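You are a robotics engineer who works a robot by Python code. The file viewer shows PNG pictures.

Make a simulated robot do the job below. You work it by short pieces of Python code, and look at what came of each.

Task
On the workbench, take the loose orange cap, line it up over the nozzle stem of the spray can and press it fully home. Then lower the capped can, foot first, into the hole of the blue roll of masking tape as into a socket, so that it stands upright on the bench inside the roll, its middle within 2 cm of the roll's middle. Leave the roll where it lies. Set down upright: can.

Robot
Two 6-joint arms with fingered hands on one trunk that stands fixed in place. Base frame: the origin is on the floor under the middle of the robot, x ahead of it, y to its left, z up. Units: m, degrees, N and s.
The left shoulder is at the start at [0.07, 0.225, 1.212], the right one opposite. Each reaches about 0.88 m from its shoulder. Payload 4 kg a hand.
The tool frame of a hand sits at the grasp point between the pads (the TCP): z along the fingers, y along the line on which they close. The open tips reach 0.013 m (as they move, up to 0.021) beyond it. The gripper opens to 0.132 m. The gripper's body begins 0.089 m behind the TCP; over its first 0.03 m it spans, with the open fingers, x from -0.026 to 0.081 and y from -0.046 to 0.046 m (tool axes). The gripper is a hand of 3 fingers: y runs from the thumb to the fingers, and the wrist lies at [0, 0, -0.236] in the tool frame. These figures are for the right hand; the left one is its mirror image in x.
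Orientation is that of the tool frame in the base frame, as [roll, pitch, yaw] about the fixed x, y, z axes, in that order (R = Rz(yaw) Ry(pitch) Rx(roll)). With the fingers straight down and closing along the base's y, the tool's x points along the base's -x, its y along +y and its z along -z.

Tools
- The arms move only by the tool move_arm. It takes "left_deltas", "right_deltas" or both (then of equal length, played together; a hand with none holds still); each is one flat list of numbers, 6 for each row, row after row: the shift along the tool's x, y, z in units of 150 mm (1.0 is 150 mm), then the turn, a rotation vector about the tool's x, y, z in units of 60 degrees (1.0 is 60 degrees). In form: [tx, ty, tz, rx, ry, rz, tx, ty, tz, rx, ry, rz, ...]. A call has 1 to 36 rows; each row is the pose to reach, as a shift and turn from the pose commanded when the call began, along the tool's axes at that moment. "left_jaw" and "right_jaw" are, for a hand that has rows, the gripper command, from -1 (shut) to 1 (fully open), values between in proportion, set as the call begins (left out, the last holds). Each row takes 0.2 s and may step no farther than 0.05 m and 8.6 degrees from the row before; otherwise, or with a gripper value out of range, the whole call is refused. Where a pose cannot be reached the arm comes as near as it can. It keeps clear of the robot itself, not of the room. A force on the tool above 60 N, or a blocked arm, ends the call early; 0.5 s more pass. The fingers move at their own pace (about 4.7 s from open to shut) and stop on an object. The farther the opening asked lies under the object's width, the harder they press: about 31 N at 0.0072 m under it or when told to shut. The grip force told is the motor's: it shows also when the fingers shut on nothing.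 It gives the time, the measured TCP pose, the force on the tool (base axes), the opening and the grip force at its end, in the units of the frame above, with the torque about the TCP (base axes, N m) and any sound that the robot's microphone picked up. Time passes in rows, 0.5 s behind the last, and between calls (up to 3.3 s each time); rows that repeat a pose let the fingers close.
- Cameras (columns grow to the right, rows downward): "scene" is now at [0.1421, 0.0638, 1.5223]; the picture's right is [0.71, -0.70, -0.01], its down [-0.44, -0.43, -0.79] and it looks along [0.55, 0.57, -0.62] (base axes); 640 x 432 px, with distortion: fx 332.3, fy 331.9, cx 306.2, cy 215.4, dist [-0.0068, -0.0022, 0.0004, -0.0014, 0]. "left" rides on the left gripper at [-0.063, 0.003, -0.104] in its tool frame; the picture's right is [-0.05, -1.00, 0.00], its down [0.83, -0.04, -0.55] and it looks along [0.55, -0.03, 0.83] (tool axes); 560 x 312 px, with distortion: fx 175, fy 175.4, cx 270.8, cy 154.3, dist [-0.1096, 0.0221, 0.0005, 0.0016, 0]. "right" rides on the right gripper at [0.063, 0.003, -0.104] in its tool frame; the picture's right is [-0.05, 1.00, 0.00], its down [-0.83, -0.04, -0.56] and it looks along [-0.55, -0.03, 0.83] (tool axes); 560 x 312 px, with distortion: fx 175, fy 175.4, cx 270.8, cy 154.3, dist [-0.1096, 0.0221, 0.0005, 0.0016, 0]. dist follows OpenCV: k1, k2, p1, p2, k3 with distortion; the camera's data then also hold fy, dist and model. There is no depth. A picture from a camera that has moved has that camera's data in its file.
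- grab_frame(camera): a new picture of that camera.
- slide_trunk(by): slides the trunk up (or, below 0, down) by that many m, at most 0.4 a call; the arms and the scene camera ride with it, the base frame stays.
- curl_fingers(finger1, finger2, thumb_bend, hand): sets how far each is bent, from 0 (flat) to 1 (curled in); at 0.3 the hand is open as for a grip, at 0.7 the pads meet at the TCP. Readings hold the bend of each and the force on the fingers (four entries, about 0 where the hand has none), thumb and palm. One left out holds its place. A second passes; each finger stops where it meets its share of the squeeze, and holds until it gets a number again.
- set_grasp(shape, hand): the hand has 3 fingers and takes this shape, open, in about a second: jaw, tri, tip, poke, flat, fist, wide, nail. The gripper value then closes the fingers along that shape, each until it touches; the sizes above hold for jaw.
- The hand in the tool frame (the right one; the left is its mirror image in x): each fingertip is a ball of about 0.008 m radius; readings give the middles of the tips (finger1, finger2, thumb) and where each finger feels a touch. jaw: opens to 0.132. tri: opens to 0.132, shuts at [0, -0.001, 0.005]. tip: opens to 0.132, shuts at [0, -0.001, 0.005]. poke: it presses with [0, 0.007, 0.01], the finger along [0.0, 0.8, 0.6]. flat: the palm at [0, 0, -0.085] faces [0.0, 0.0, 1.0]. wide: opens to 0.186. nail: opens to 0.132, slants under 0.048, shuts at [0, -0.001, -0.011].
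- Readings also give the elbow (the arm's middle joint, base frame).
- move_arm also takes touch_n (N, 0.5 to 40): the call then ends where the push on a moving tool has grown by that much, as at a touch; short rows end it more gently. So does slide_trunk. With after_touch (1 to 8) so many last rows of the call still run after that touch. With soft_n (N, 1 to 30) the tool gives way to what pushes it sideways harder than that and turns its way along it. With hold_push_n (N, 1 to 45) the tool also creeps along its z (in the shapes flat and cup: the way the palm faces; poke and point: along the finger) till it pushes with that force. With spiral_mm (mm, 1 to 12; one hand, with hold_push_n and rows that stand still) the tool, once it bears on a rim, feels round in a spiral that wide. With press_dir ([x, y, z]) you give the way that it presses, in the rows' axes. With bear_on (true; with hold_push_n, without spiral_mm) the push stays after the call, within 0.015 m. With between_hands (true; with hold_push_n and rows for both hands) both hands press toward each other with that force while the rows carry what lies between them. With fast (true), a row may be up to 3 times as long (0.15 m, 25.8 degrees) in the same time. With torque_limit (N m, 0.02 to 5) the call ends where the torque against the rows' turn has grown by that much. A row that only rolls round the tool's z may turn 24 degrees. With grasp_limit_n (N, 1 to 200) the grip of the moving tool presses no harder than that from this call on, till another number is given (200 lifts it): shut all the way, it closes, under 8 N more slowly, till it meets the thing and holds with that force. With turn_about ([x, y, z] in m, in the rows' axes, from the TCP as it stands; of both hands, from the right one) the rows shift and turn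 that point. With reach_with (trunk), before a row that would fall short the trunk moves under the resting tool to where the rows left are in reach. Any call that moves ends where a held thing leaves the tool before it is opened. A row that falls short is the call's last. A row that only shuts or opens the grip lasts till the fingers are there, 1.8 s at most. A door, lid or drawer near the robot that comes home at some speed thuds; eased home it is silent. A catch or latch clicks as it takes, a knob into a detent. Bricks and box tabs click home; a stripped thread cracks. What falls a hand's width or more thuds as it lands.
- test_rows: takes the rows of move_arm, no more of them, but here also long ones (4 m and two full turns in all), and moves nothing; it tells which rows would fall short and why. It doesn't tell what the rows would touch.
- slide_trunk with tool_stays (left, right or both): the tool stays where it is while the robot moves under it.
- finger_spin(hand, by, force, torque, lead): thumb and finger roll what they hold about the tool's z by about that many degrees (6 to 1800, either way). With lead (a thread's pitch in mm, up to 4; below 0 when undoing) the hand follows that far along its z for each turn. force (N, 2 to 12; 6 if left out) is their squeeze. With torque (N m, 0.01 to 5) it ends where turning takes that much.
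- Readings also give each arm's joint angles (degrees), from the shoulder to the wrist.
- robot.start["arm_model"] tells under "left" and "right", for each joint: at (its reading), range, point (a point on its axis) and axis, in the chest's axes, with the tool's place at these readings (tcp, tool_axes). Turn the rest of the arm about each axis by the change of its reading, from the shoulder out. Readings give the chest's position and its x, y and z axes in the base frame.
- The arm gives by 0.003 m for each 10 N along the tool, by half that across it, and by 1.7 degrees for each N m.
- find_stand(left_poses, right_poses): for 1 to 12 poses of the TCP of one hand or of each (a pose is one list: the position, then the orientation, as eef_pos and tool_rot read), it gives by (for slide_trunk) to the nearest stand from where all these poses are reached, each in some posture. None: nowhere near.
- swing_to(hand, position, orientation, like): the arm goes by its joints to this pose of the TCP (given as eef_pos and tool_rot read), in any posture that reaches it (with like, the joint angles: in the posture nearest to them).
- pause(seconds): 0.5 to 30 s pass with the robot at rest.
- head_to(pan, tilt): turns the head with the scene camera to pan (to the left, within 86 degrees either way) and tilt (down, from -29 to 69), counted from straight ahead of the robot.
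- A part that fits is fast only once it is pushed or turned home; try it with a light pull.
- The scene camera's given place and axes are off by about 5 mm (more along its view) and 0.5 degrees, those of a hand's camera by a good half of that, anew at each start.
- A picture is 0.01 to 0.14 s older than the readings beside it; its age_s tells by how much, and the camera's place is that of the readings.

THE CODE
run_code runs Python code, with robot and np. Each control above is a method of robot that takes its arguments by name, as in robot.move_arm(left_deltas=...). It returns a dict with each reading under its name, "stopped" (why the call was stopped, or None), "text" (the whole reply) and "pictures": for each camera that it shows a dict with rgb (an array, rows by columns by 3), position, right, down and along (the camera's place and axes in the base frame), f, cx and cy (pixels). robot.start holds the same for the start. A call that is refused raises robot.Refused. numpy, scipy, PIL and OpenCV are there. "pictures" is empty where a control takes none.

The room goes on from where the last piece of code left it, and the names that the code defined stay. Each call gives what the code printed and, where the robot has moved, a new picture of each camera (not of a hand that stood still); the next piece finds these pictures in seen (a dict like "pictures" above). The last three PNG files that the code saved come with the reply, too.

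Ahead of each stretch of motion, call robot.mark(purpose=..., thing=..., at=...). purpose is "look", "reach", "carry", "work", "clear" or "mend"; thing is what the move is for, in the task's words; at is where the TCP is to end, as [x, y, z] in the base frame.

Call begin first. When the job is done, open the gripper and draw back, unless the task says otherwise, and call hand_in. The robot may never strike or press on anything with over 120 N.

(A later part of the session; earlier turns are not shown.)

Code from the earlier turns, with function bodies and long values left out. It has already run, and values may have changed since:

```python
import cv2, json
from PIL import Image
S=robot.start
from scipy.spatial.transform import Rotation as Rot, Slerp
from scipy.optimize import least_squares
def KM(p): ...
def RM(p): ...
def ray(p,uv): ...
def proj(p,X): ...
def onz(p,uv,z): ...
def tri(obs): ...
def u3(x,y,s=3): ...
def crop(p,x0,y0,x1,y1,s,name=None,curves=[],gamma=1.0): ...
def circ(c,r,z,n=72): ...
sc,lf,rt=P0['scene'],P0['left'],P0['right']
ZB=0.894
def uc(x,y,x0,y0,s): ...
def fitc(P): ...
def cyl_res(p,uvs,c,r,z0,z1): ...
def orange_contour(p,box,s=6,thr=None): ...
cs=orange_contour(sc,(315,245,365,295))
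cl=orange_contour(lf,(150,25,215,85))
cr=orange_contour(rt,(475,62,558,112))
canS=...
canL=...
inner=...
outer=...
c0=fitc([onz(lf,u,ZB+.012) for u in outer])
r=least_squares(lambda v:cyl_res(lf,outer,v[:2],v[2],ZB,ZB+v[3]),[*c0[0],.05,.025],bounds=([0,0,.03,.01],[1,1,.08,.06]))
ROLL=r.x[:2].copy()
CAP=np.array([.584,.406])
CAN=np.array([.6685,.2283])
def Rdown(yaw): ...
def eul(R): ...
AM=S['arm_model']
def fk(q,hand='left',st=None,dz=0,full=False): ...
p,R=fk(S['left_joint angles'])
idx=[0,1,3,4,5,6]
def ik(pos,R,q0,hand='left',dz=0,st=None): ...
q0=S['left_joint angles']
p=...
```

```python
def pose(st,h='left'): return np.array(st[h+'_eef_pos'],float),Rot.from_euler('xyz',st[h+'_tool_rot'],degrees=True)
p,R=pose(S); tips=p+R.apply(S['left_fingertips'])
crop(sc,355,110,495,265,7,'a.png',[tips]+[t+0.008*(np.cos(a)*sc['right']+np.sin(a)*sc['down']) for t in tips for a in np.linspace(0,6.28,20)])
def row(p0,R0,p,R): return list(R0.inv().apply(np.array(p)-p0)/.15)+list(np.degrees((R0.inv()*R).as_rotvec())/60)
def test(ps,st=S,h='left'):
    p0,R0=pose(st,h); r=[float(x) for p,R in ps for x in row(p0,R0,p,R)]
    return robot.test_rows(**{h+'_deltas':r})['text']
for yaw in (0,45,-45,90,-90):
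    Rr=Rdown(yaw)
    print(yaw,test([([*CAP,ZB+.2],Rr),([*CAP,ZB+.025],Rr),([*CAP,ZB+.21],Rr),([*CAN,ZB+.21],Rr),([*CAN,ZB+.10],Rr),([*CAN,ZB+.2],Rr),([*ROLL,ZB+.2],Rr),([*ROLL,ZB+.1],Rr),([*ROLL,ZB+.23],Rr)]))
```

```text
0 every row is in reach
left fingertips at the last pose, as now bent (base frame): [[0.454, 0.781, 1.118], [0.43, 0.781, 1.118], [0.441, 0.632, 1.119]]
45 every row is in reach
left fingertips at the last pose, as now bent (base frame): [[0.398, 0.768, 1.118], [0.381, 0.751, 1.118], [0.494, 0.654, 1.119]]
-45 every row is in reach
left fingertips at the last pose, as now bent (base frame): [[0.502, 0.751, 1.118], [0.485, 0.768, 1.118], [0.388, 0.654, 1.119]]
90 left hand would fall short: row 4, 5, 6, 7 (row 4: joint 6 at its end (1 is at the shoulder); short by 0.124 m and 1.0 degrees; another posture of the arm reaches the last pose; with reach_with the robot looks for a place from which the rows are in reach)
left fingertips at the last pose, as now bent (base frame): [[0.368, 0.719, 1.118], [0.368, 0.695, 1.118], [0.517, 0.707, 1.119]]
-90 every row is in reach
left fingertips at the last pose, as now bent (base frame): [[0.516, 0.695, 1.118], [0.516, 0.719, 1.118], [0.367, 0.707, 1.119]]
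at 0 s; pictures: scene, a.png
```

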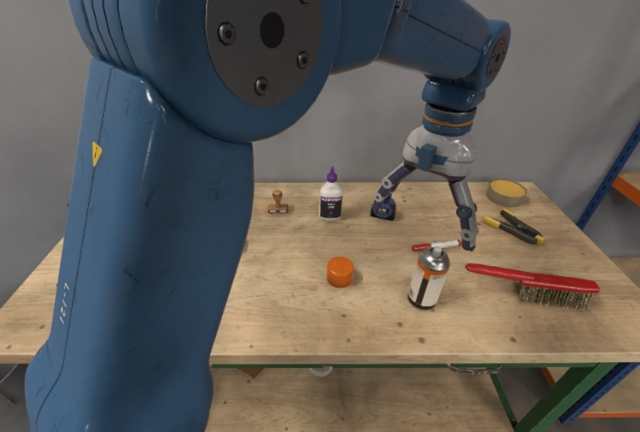

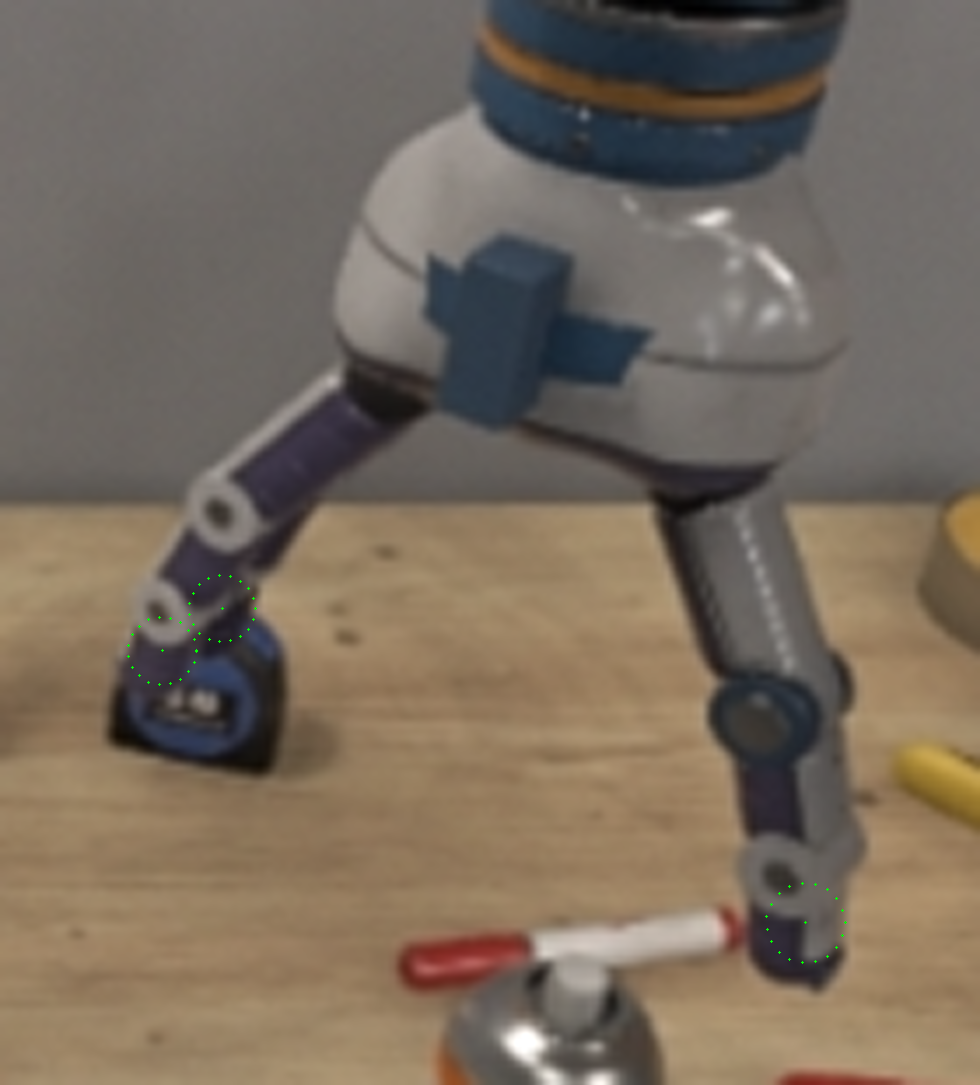

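```python
from scipy.interpolate import CubicSpline
ST=S; LOG=[]
def show(r):
    print('stopped:',r['stopped'])
    print('\n'.join(l for l in r['text'].split('\n') if not l.startswith('right_') and not l.startswith('head')))
def jaw(w): return float(2*w/.132-1)
def bez(P,n,ease=True):
    P=np.array(P,float); t=np.linspace(0,1,400); Q=np.repeat(P[None],400,0)
    while Q.shape[1]>1: Q=Q[:,:-1]*(1-t)[:,None,None]+Q[:,1:]*t[:,None,None]
    Q=Q[:,0]; s=np.r_[0,np.cumsum(np.linalg.norm(np.diff(Q,axis=0),axis=1))]+t*1e-9
    u=np.arange(1,n+1)/n
    if ease: u=.25*u+.75*(1-np.cos(np.pi*u))/2
    return np.array([np.interp(u*s[-1],s,Q[:,k]) for k in range(3)]).T,u
def plan(via,R1,n,ease=True,hold=0,start=None):
    p0,R0=start or pose(ST); R1=R0 if R1 is None else R1
    ps,u=bez([p0]+[np.array(v) for v in via],n,ease); sl=Slerp([0,1],Rot.concatenate([R0,R1]))
    rows=[row(p0,R0,p,sl(min(1,a))) for p,a in zip(ps,u)]; rows+=[rows[-1]]*hold
    return [float(x) for r in rows for x in r]
def go(rows,**kw):
    global ST
    r=robot.move_arm(left_deltas=rows,**kw); ST=r; LOG.append(r); show(r); return r
RG=Rdown(-45)
tgt=[*CAP,ZB+.10]
robot.mark(purpose='reach',thing='orange cap',at=[float(CAP[0]),float(CAP[1]),ZB+.032])
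r=go(plan([[CAP[0],CAP[1],ZB+.27],tgt],RG,12),left_jaw=jaw(.098))
```

```text
stopped: None
time_s: 3.6
left_eef_pos: [0.5821, 0.4042, 0.9936]
left_tool_rot: [-179.9, 0.1, 135.0]
left_contact_force: [-0.5, 0.5, -0.2]
left_wrist_torque: [0.0, -0.04, 0.01]
left_opening: 0.0962
left_finger_force: 0.1
left_shape: jaw
left_bend: [0.41, 0.41, 0.41]
left_finger forces: [0.0, 0.0, 0.0, 0.1, 0.0, 0.1]
left_fingertips: [[-0.0121, 0.0557, 0.0051], [0.0127, 0.0563, 0.005], [0.0007, -0.0575, 0.0036]]
left_joint angles: [137.5, 27.1, 0.0, 82.2, -23.9, -53.3, 40.4]
left_elbow: [0.2833, 0.3698, 1.4035]
left joints allow a turn about the tool's z of: [210.0, -130.0]
trunk travel left (down, up): [-0.745, 0.095]
chest position: [0.024, -0.0003, 1.2107]
chest axes: [[0.9998, 0.0, -0.0191], [0.0, 1.0, 0.0], [0.0191, 0.0, 0.9998]]
at 4 s; pictures: scene, left
```

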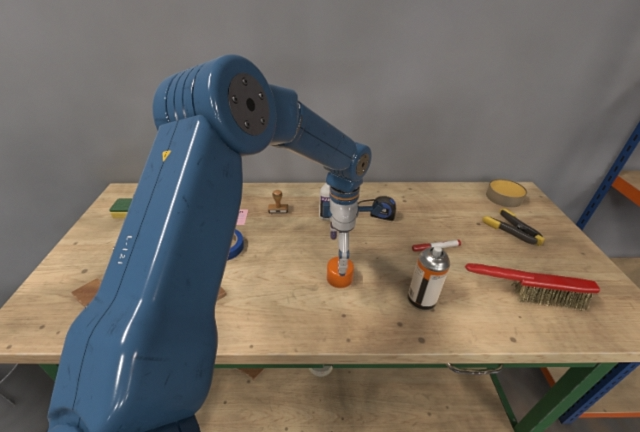

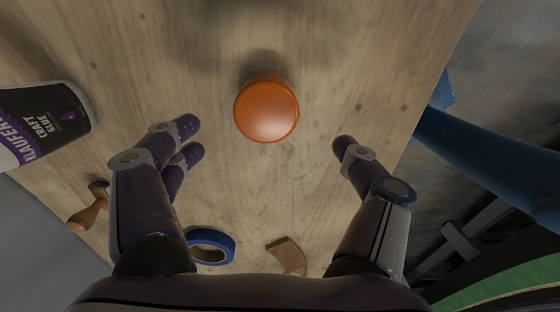

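```python
P1=dict(seen); l1=P1['left']; S1=ST
c1=orange_contour(l1,(222,62,312,155))
r=least_squares(lambda v:cyl_res(l1,c1,v[:2],v[2],ZB,ZB+v[3]),[.584,.406,.03,.045]);print(r.x,np.std(r.fun))
r=least_squares(lambda v:np.r_[cyl_res(l1,c1,v[:2],v[2],v[4],v[3]),cyl_res(lf,cl,v[:2],v[2],v[4],v[3])],[.584,.406,.03,.94,ZB]);print('both',r.x,np.std(r.fun))
KN=np.array([[0.5738,0.1745,0.8939],[0.5747,0.2272,0.8933],[0.5065,0.3277,0.8947],[0.467,0.2815,0.894]])
print(proj(l1,KN))
crop(l1,80,40,440,290,5,'a.png',[KN,circ(r.x,r.x[2],r.x[3]),circ(r.x,r.x[2],r.x[4]),circ(ROLL,.038,ZB+.025),circ(ROLL,.056,ZB+.025)]);
```

```text
[0.5877 0.4063 0.0316 0.044 ] 0.0003223434174407794
both [0.5846 0.4087 0.033  0.9294 0.8904] 0.0011311446429669444
[[504.6602 -88.4038]
 [416.2233 -10.443 ]
 [358.6575 108.6258]
 [403.7683 108.7235]]
at 4 s; pictures: a.png
```

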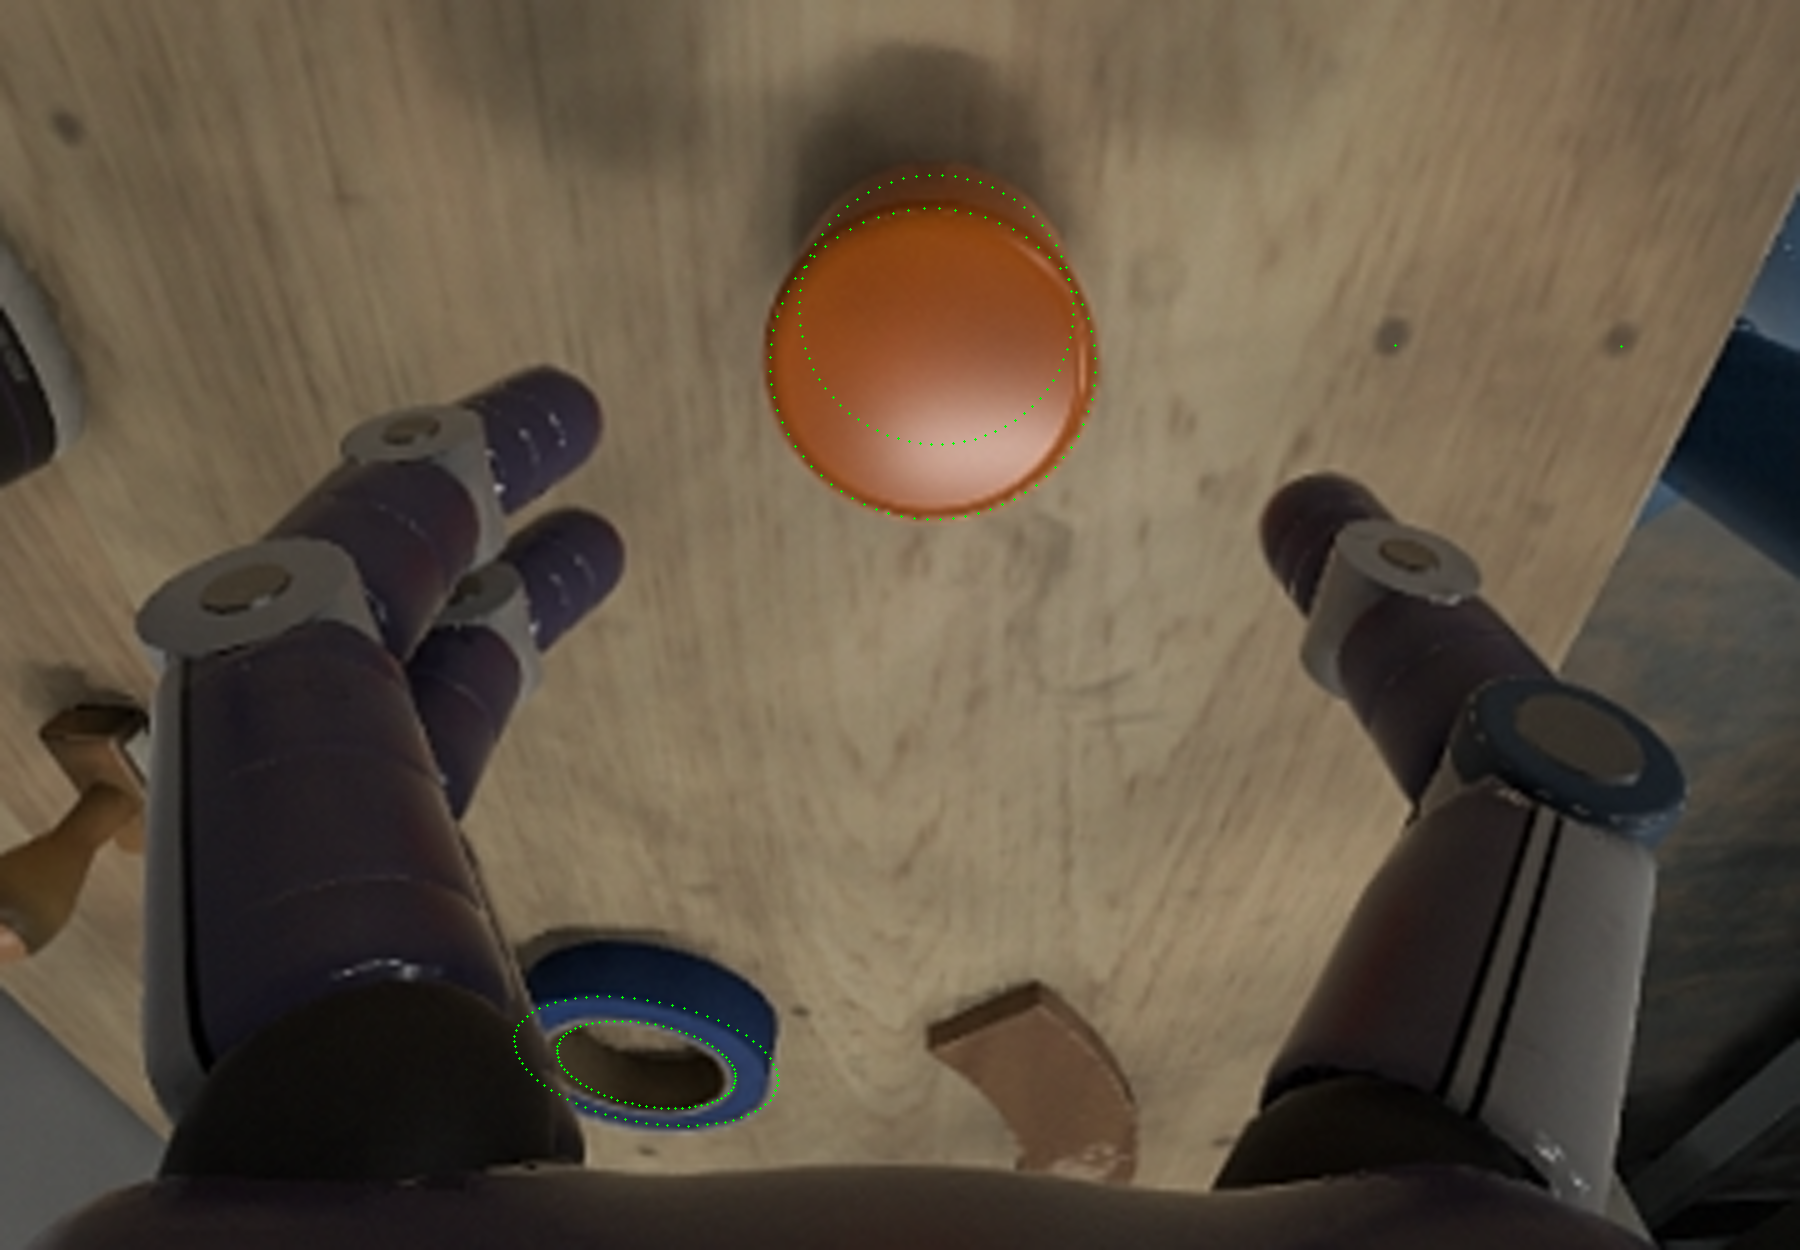

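```python
def ball(p,c,r=.008,n=40):
    d=c-p['position'];d/=np.linalg.norm(d);a=np.cross(d,[0.3,0.5,.1]);a/=np.linalg.norm(a);b=np.cross(d,a)
    t=np.linspace(0,6.283,n);return c+r*(np.outer(np.cos(t),a)+np.outer(np.sin(t),b))
p,R=pose(S1);t1=p+R.apply([[-0.0122,0.056,0.005],[0.0122,0.056,0.005],[0,-0.0572,0.004]])
p,R=pose(S);t0=p+R.apply([[-0.0122,0.074,0.005],[0.0122,0.074,0.005],[0,-0.075,0.004]])
a=crop(l1,130,100,400,185,7,None,[ball(l1,t) for t in t1],.6);b=crop(lf,130,100,400,185,7,None,[ball(lf,t) for t in t0],.6)
Image.fromarray(np.vstack([a,b])).save('a.png')
def ortho(p,z=ZB,x0=.3,x1=.85,y0=.1,y1=.8,res=.001):
    X,Y=np.meshgrid(np.arange(x0,x1,res),np.arange(y0,y1,res));W=np.c_[X.ravel(),Y.ravel(),np.full(X.size,z)]
    q=proj(p,W).astype(np.float32); q[((W-p['position'])@p['along'])<0.02]=-10
    return cv2.remap(p['rgb'],q[:,0].reshape(X.shape),q[:,1].reshape(X.shape),cv2.INTER_CUBIC)
Image.fromarray(np.hstack([ortho(sc),ortho(lf),ortho(l1)])).save('b.png')
for st,l in((S,lf),(S1,l1)):
    p,R=pose(st);print(R.inv().apply(l['position']-p),R.inv().apply(l['along']))
print(P1['scene']['position'],P1['scene']['along'])
```

```text
[-0.0614  0.0024 -0.1031] [ 0.5538 -0.0286  0.8321]
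[-0.0633  0.0036 -0.1045] [ 0.5534 -0.0285  0.8325]
[0.1421 0.0638 1.5223] [ 0.5484  0.5661 -0.6154]
at 4 s; pictures: a.png, b.png
```

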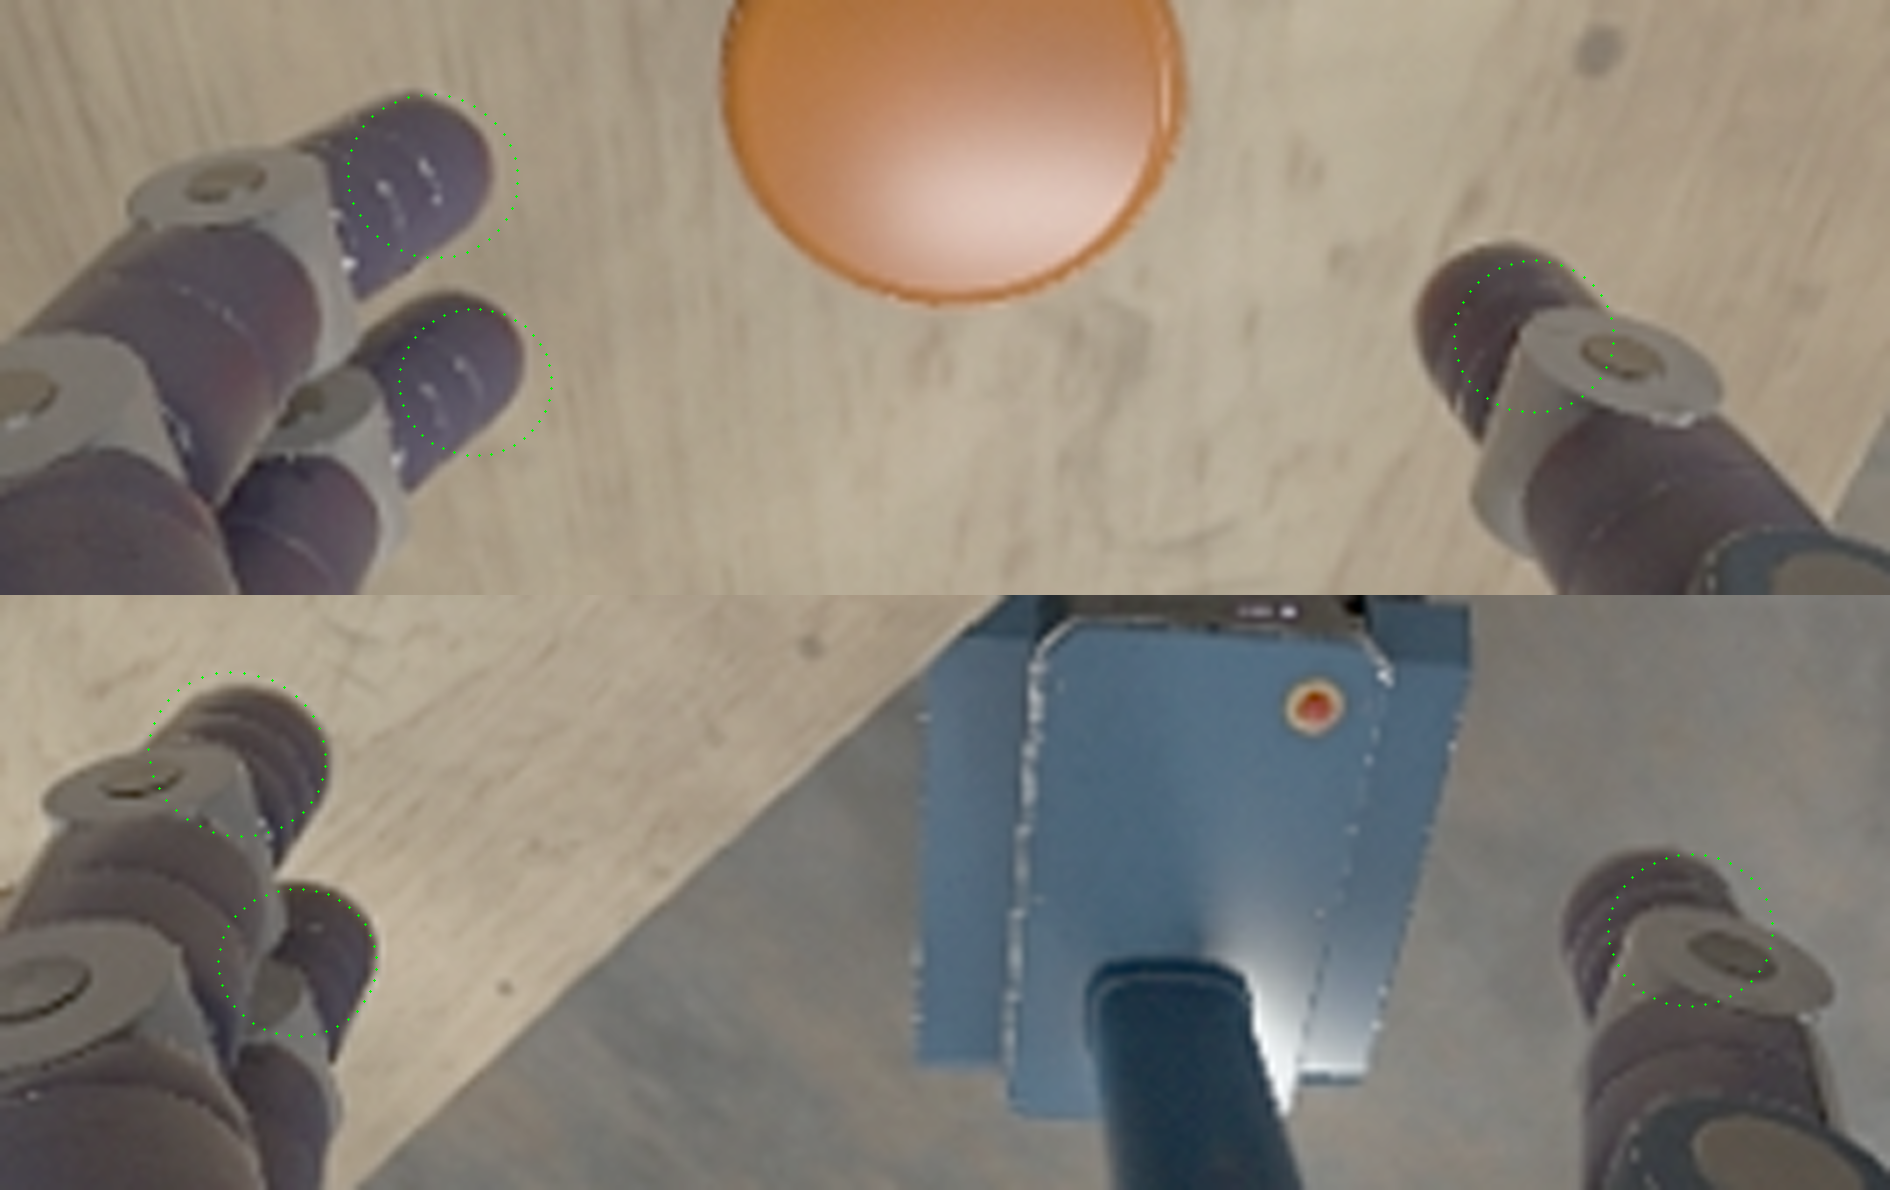

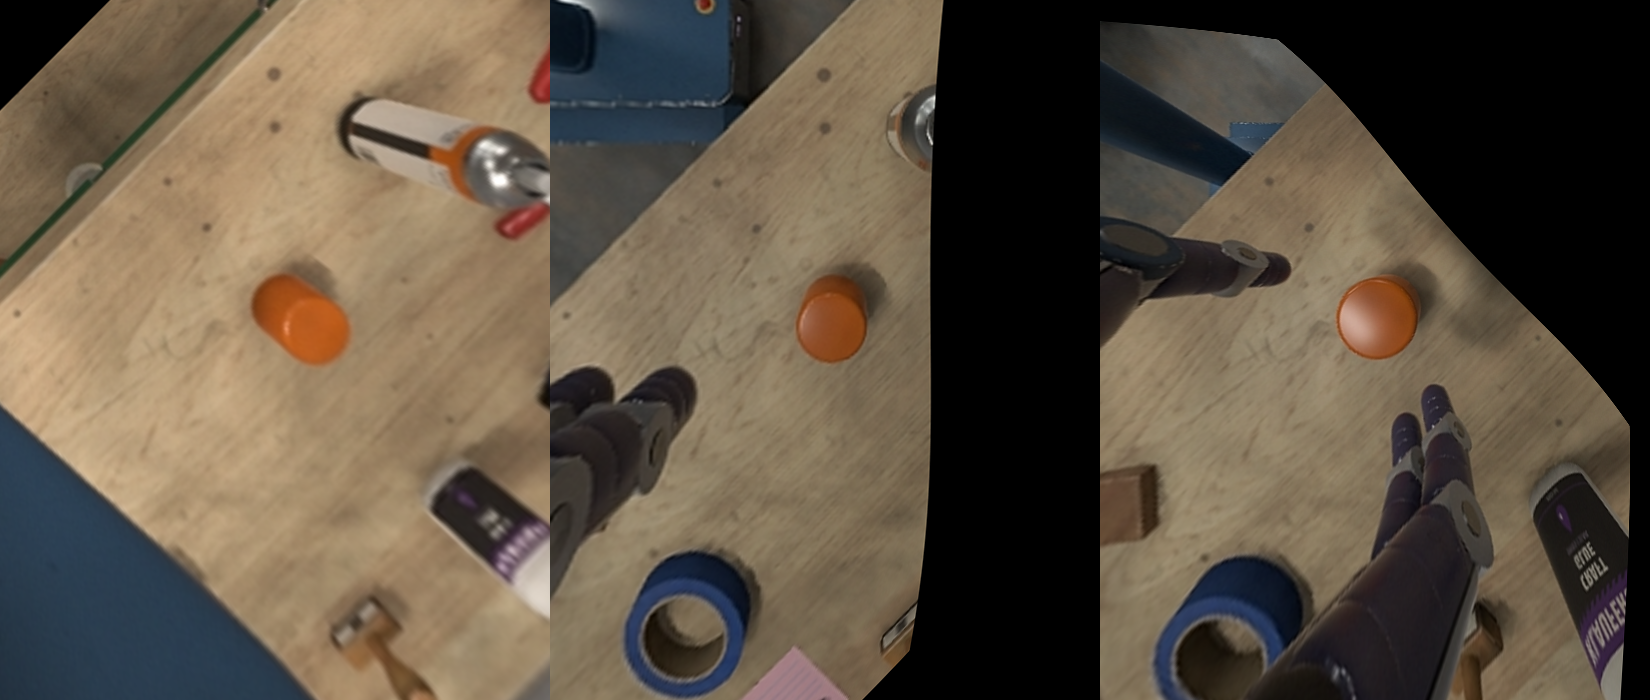

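```python
CAP=np.array([.5851,.4054])
robot.mark(purpose='reach',thing='orange cap',at=[float(CAP[0]),float(CAP[1]),ZB+.027])
r=go(plan([[*CAP,ZB+.07],[*CAP,ZB+.027]],None,6))
Sd=r; ld=r['pictures'].get('left')
r=go([0.]*6,left_jaw=-1)
print(r['pictures'].keys())
```

```text
stopped: None
time_s: 5.2
left_eef_pos: [0.5857, 0.4071, 0.9212]
left_tool_rot: [-179.8, 0.1, 135.0]
left_contact_force: [0.0, 0.2, -0.2]
left_wrist_torque: [0.0, -0.01, 0.01]
left_opening: 0.0962
left_finger_force: 0.0
left_shape: jaw
left_bend: [0.41, 0.41, 0.41]
left_finger forces: [0.1, 0.0, 0.0, 0.0, 0.0, 0.1]
left_fingertips: [[-0.0121, 0.0557, 0.0051], [0.0127, 0.0563, 0.005], [0.0007, -0.0575, 0.0036]]
left_joint angles: [128.1, 26.9, 0.0, 80.4, -21.9, -45.7, 38.6]
left_elbow: [0.3147, 0.3705, 1.3645]
left joints allow a turn about the tool's z of: [200.0, -130.0]
trunk travel left (down, up): [-0.745, 0.095]
chest position: [0.024, -0.0003, 1.2107]
chest axes: [[0.9998, 0.0, -0.0192], [0.0, 1.0, 0.0], [0.0192, 0.0, 0.9998]]
stopped: None
time_s: 7.7
left_eef_pos: [0.5856, 0.4071, 0.9214]
left_tool_rot: [-179.8, 0.1, 135.0]
left_contact_force: [-0.4, -0.4, -0.7]
left_mean force: [-0.02, 0.04, -0.08]
left_wrist_torque: [-0.01, -0.05, -0.01]
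left_opening: 0.0563
left_finger_force: 31.3
left_shape: jaw
left_bend: [0.54, 0.55, 0.51]
left_finger forces: [15.6, 13.7, 0.0, 0.0, 28.7, 0.1]
left_fingertips: [[-0.0121, 0.0353, 0.0053], [0.0116, 0.0332, 0.0049], [-0.0001, -0.0393, 0.003]]
left_touch: [[-0.0106, 0.0309, 0.0056], [0.009, 0.029, 0.0049], [-0.0015, -0.0334, 0.0042]]
left_joint angles: [128.2, 26.9, 0.0, 80.5, -22.0, -45.7, 38.7]
left_elbow: [0.3146, 0.3724, 1.366]
left joints allow a turn about the tool's z of: [200.0, -130.0]
trunk travel left (down, up): [-0.745, 0.095]
chest position: [0.024, -0.0003, 1.2107]
chest axes: [[0.9998, 0.0, -0.0192], [0.0, 1.0, 0.0], [0.0192, 0.0, 0.9998]]
dict_keys([])
at 8 s; pictures: scene, left
```

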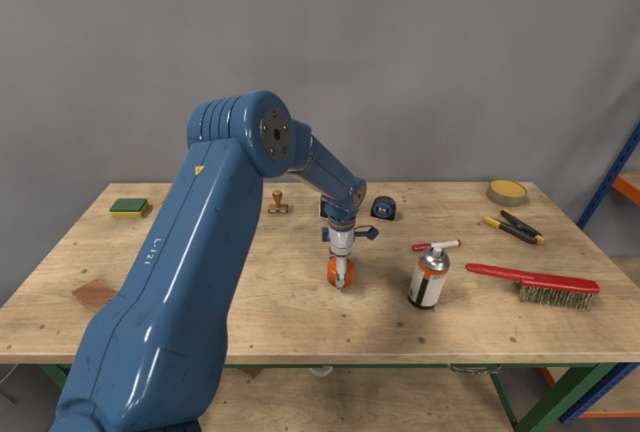

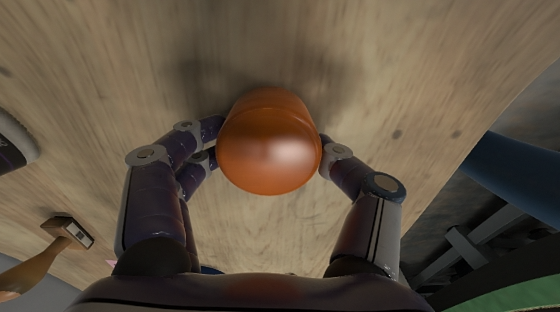

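```python
P2=dict(seen); l2=P2['left']; S2=ST
print(fitc(S2['left_touch']),fitc(S2['left_fingertips']))
c2=orange_contour(l2,(205,75,335,205),thr=.19)
r=least_squares(lambda v:cyl_res(l2,c2,v[:2],v[2],ZB,ZB+v[3]),[.584,.406,.03,.045],loss='soft_l1',f_scale=.0003);print(r.x,np.std(r.fun))
p,R=pose(S2);print('cam in tool',R.inv().apply(l2['position']-p),'cap in tool',R.inv().apply([*r.x[:2],ZB]-p))
crop(l2,170,60,370,220,7,'a.png',[circ(r.x,r.x[2],ZB+r.x[3]),circ(r.x,r.x[2],ZB)],.7)
crop(P2['scene'],310,215,465,320,9,'b.png');
```

```text
(array([-0.0038, -0.0009]), np.float64(0.0326), np.float64(0.0)) (array([-0.0034, -0.0016]), np.float64(0.0379), np.float64(0.0))
[0.587  0.4081 0.0333 0.0427] 0.0009164863419223941
cam in tool [-0.0611  0.003  -0.1042] cap in tool [-0.0002  0.0018  0.0274]
at 8 s; pictures: a.png, b.png
```

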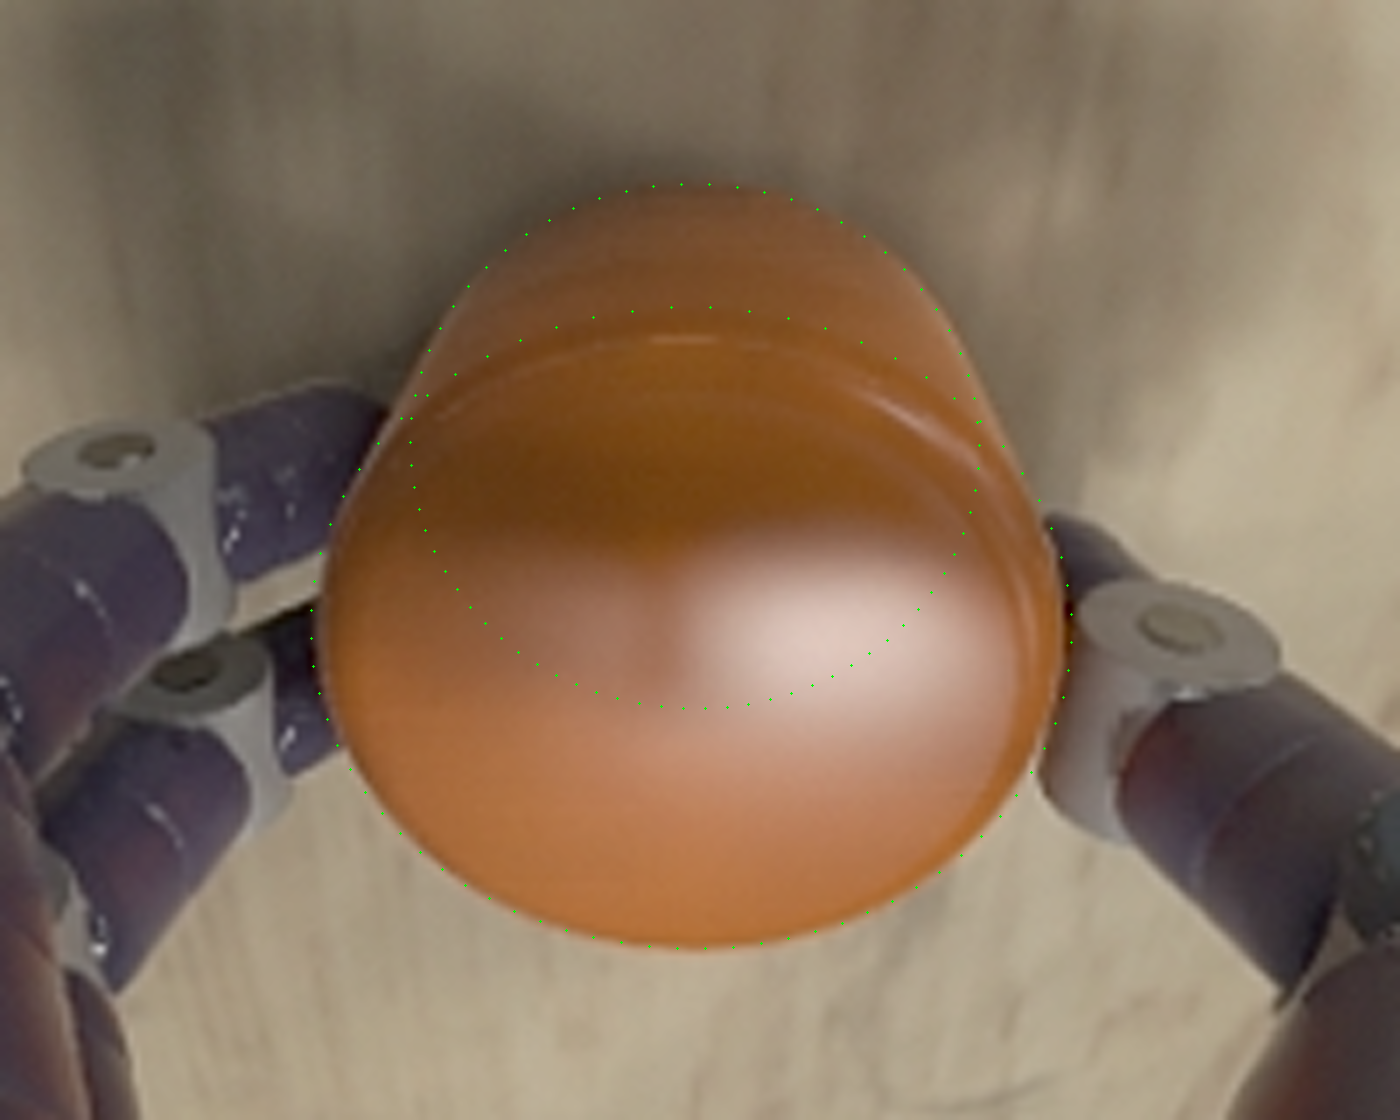

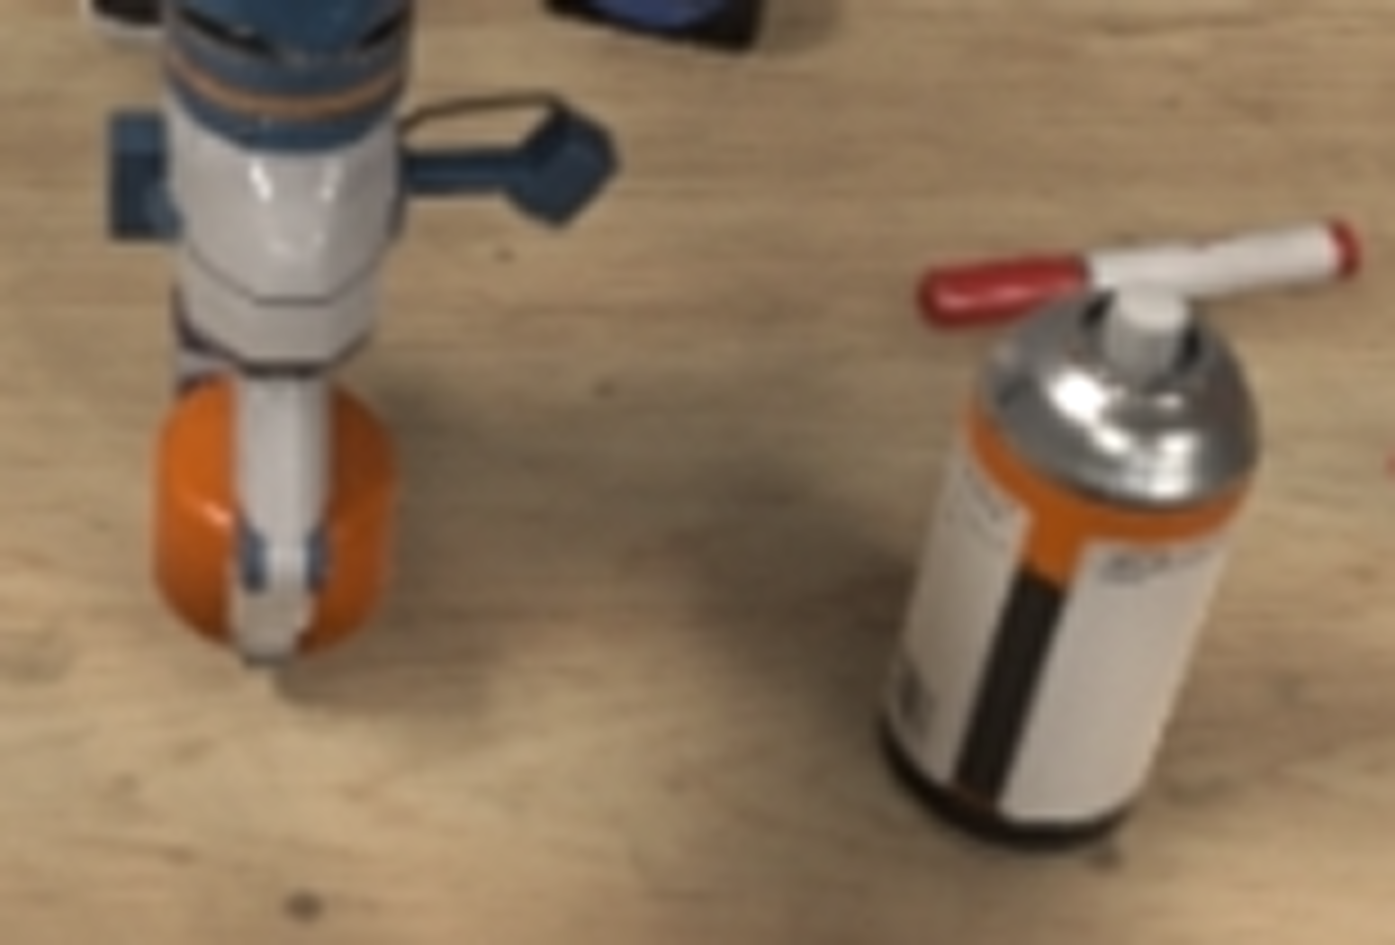

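```python
d=(CAP-CAN)/np.linalg.norm(CAP-CAN); pre=CAN+.052*d
robot.mark(purpose='carry',thing='orange cap',at=[float(CAN[0]),float(CAN[1]),1.088])
r=go(plan([[*CAP,1.04],[*(CAP-.02*d),1.115],[*pre,1.112]],None,13,hold=2))
```

```text
stopped: stopped in row 10 (left hand): the held thing left the tool; the commanded pose is now the measured one
time_s: 9.8
left_eef_pos: [0.6186, 0.3321, 1.104]
left_tool_rot: [179.9, -0.2, 134.8]
left_contact_force: [-0.4, 0.6, 0.2]
left_wrist_torque: [0.02, -0.02, 0.03]
left_opening: 0.0105
left_finger_force: 0.0
left_shape: jaw
left_bend: [0.67, 0.68, 0.66]
left_finger forces: [0.0, 0.1, 0.1, 0.0, 0.1, 0.0]
left_fingertips: [[-0.0118, 0.0128, 0.0045], [0.0125, 0.0117, 0.0043], [-0.0005, -0.0148, 0.0038]]
left_joint angles: [141.9, 14.0, 0.0, 72.9, -11.7, -67.5, 40.5]
left_elbow: [0.29, 0.3006, 1.4388]
left joints allow a turn about the tool's z of: [210.0, -130.0]
trunk travel left (down, up): [-0.745, 0.095]
chest position: [0.0243, -0.0015, 1.2116]
chest axes: [[0.9998, 0.0, -0.0195], [0.0, 1.0, 0.0008], [0.0195, -0.0008, 0.9998]]
heard: thud
stopped in row 10 (left hand): the held thing left the tool; the commanded pose is now the measured one
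at 10 s; pictures: scene, left
```

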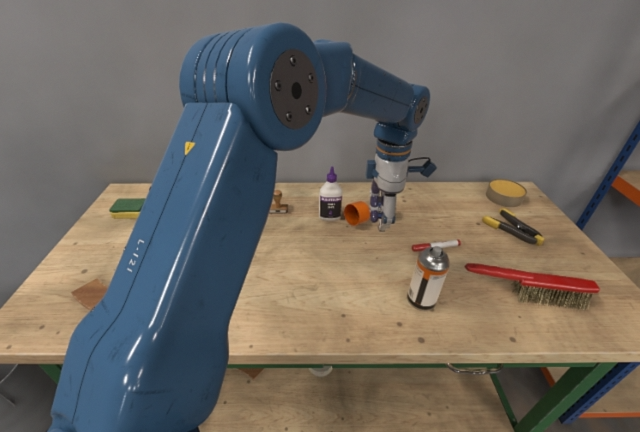

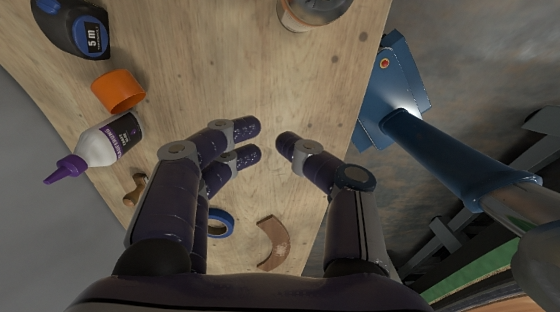

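```python
P3=dict(seen); S3=ST
g=robot.grab_frame(camera='scene'); s3=g['pictures']['scene']
g=robot.grab_frame(camera='left'); l3=g['pictures']['left']; print(g['text'])
g=robot.grab_frame(camera='right'); r3=g['pictures']['right']
a=crop(P3['scene'],305,160,415,240,8);b=crop(s3,305,160,415,240,8);c=crop(sc,305,160,415,240,8);d=crop(P2['scene'],305,160,415,240,8)
Image.fromarray(np.vstack([np.hstack([a,b]),np.hstack([c,d])])).save('a.png')
a=crop(P3['left'],20,0,180,200,6,gamma=.7);b=crop(l3,20,0,180,200,6,gamma=.7)
Image.fromarray(np.hstack([a,b])).save('b.png')
crop(r3,410,90,560,200,8,'c.png');
```

```text
taken
at 12 s; pictures: a.png, b.png, c.png
```

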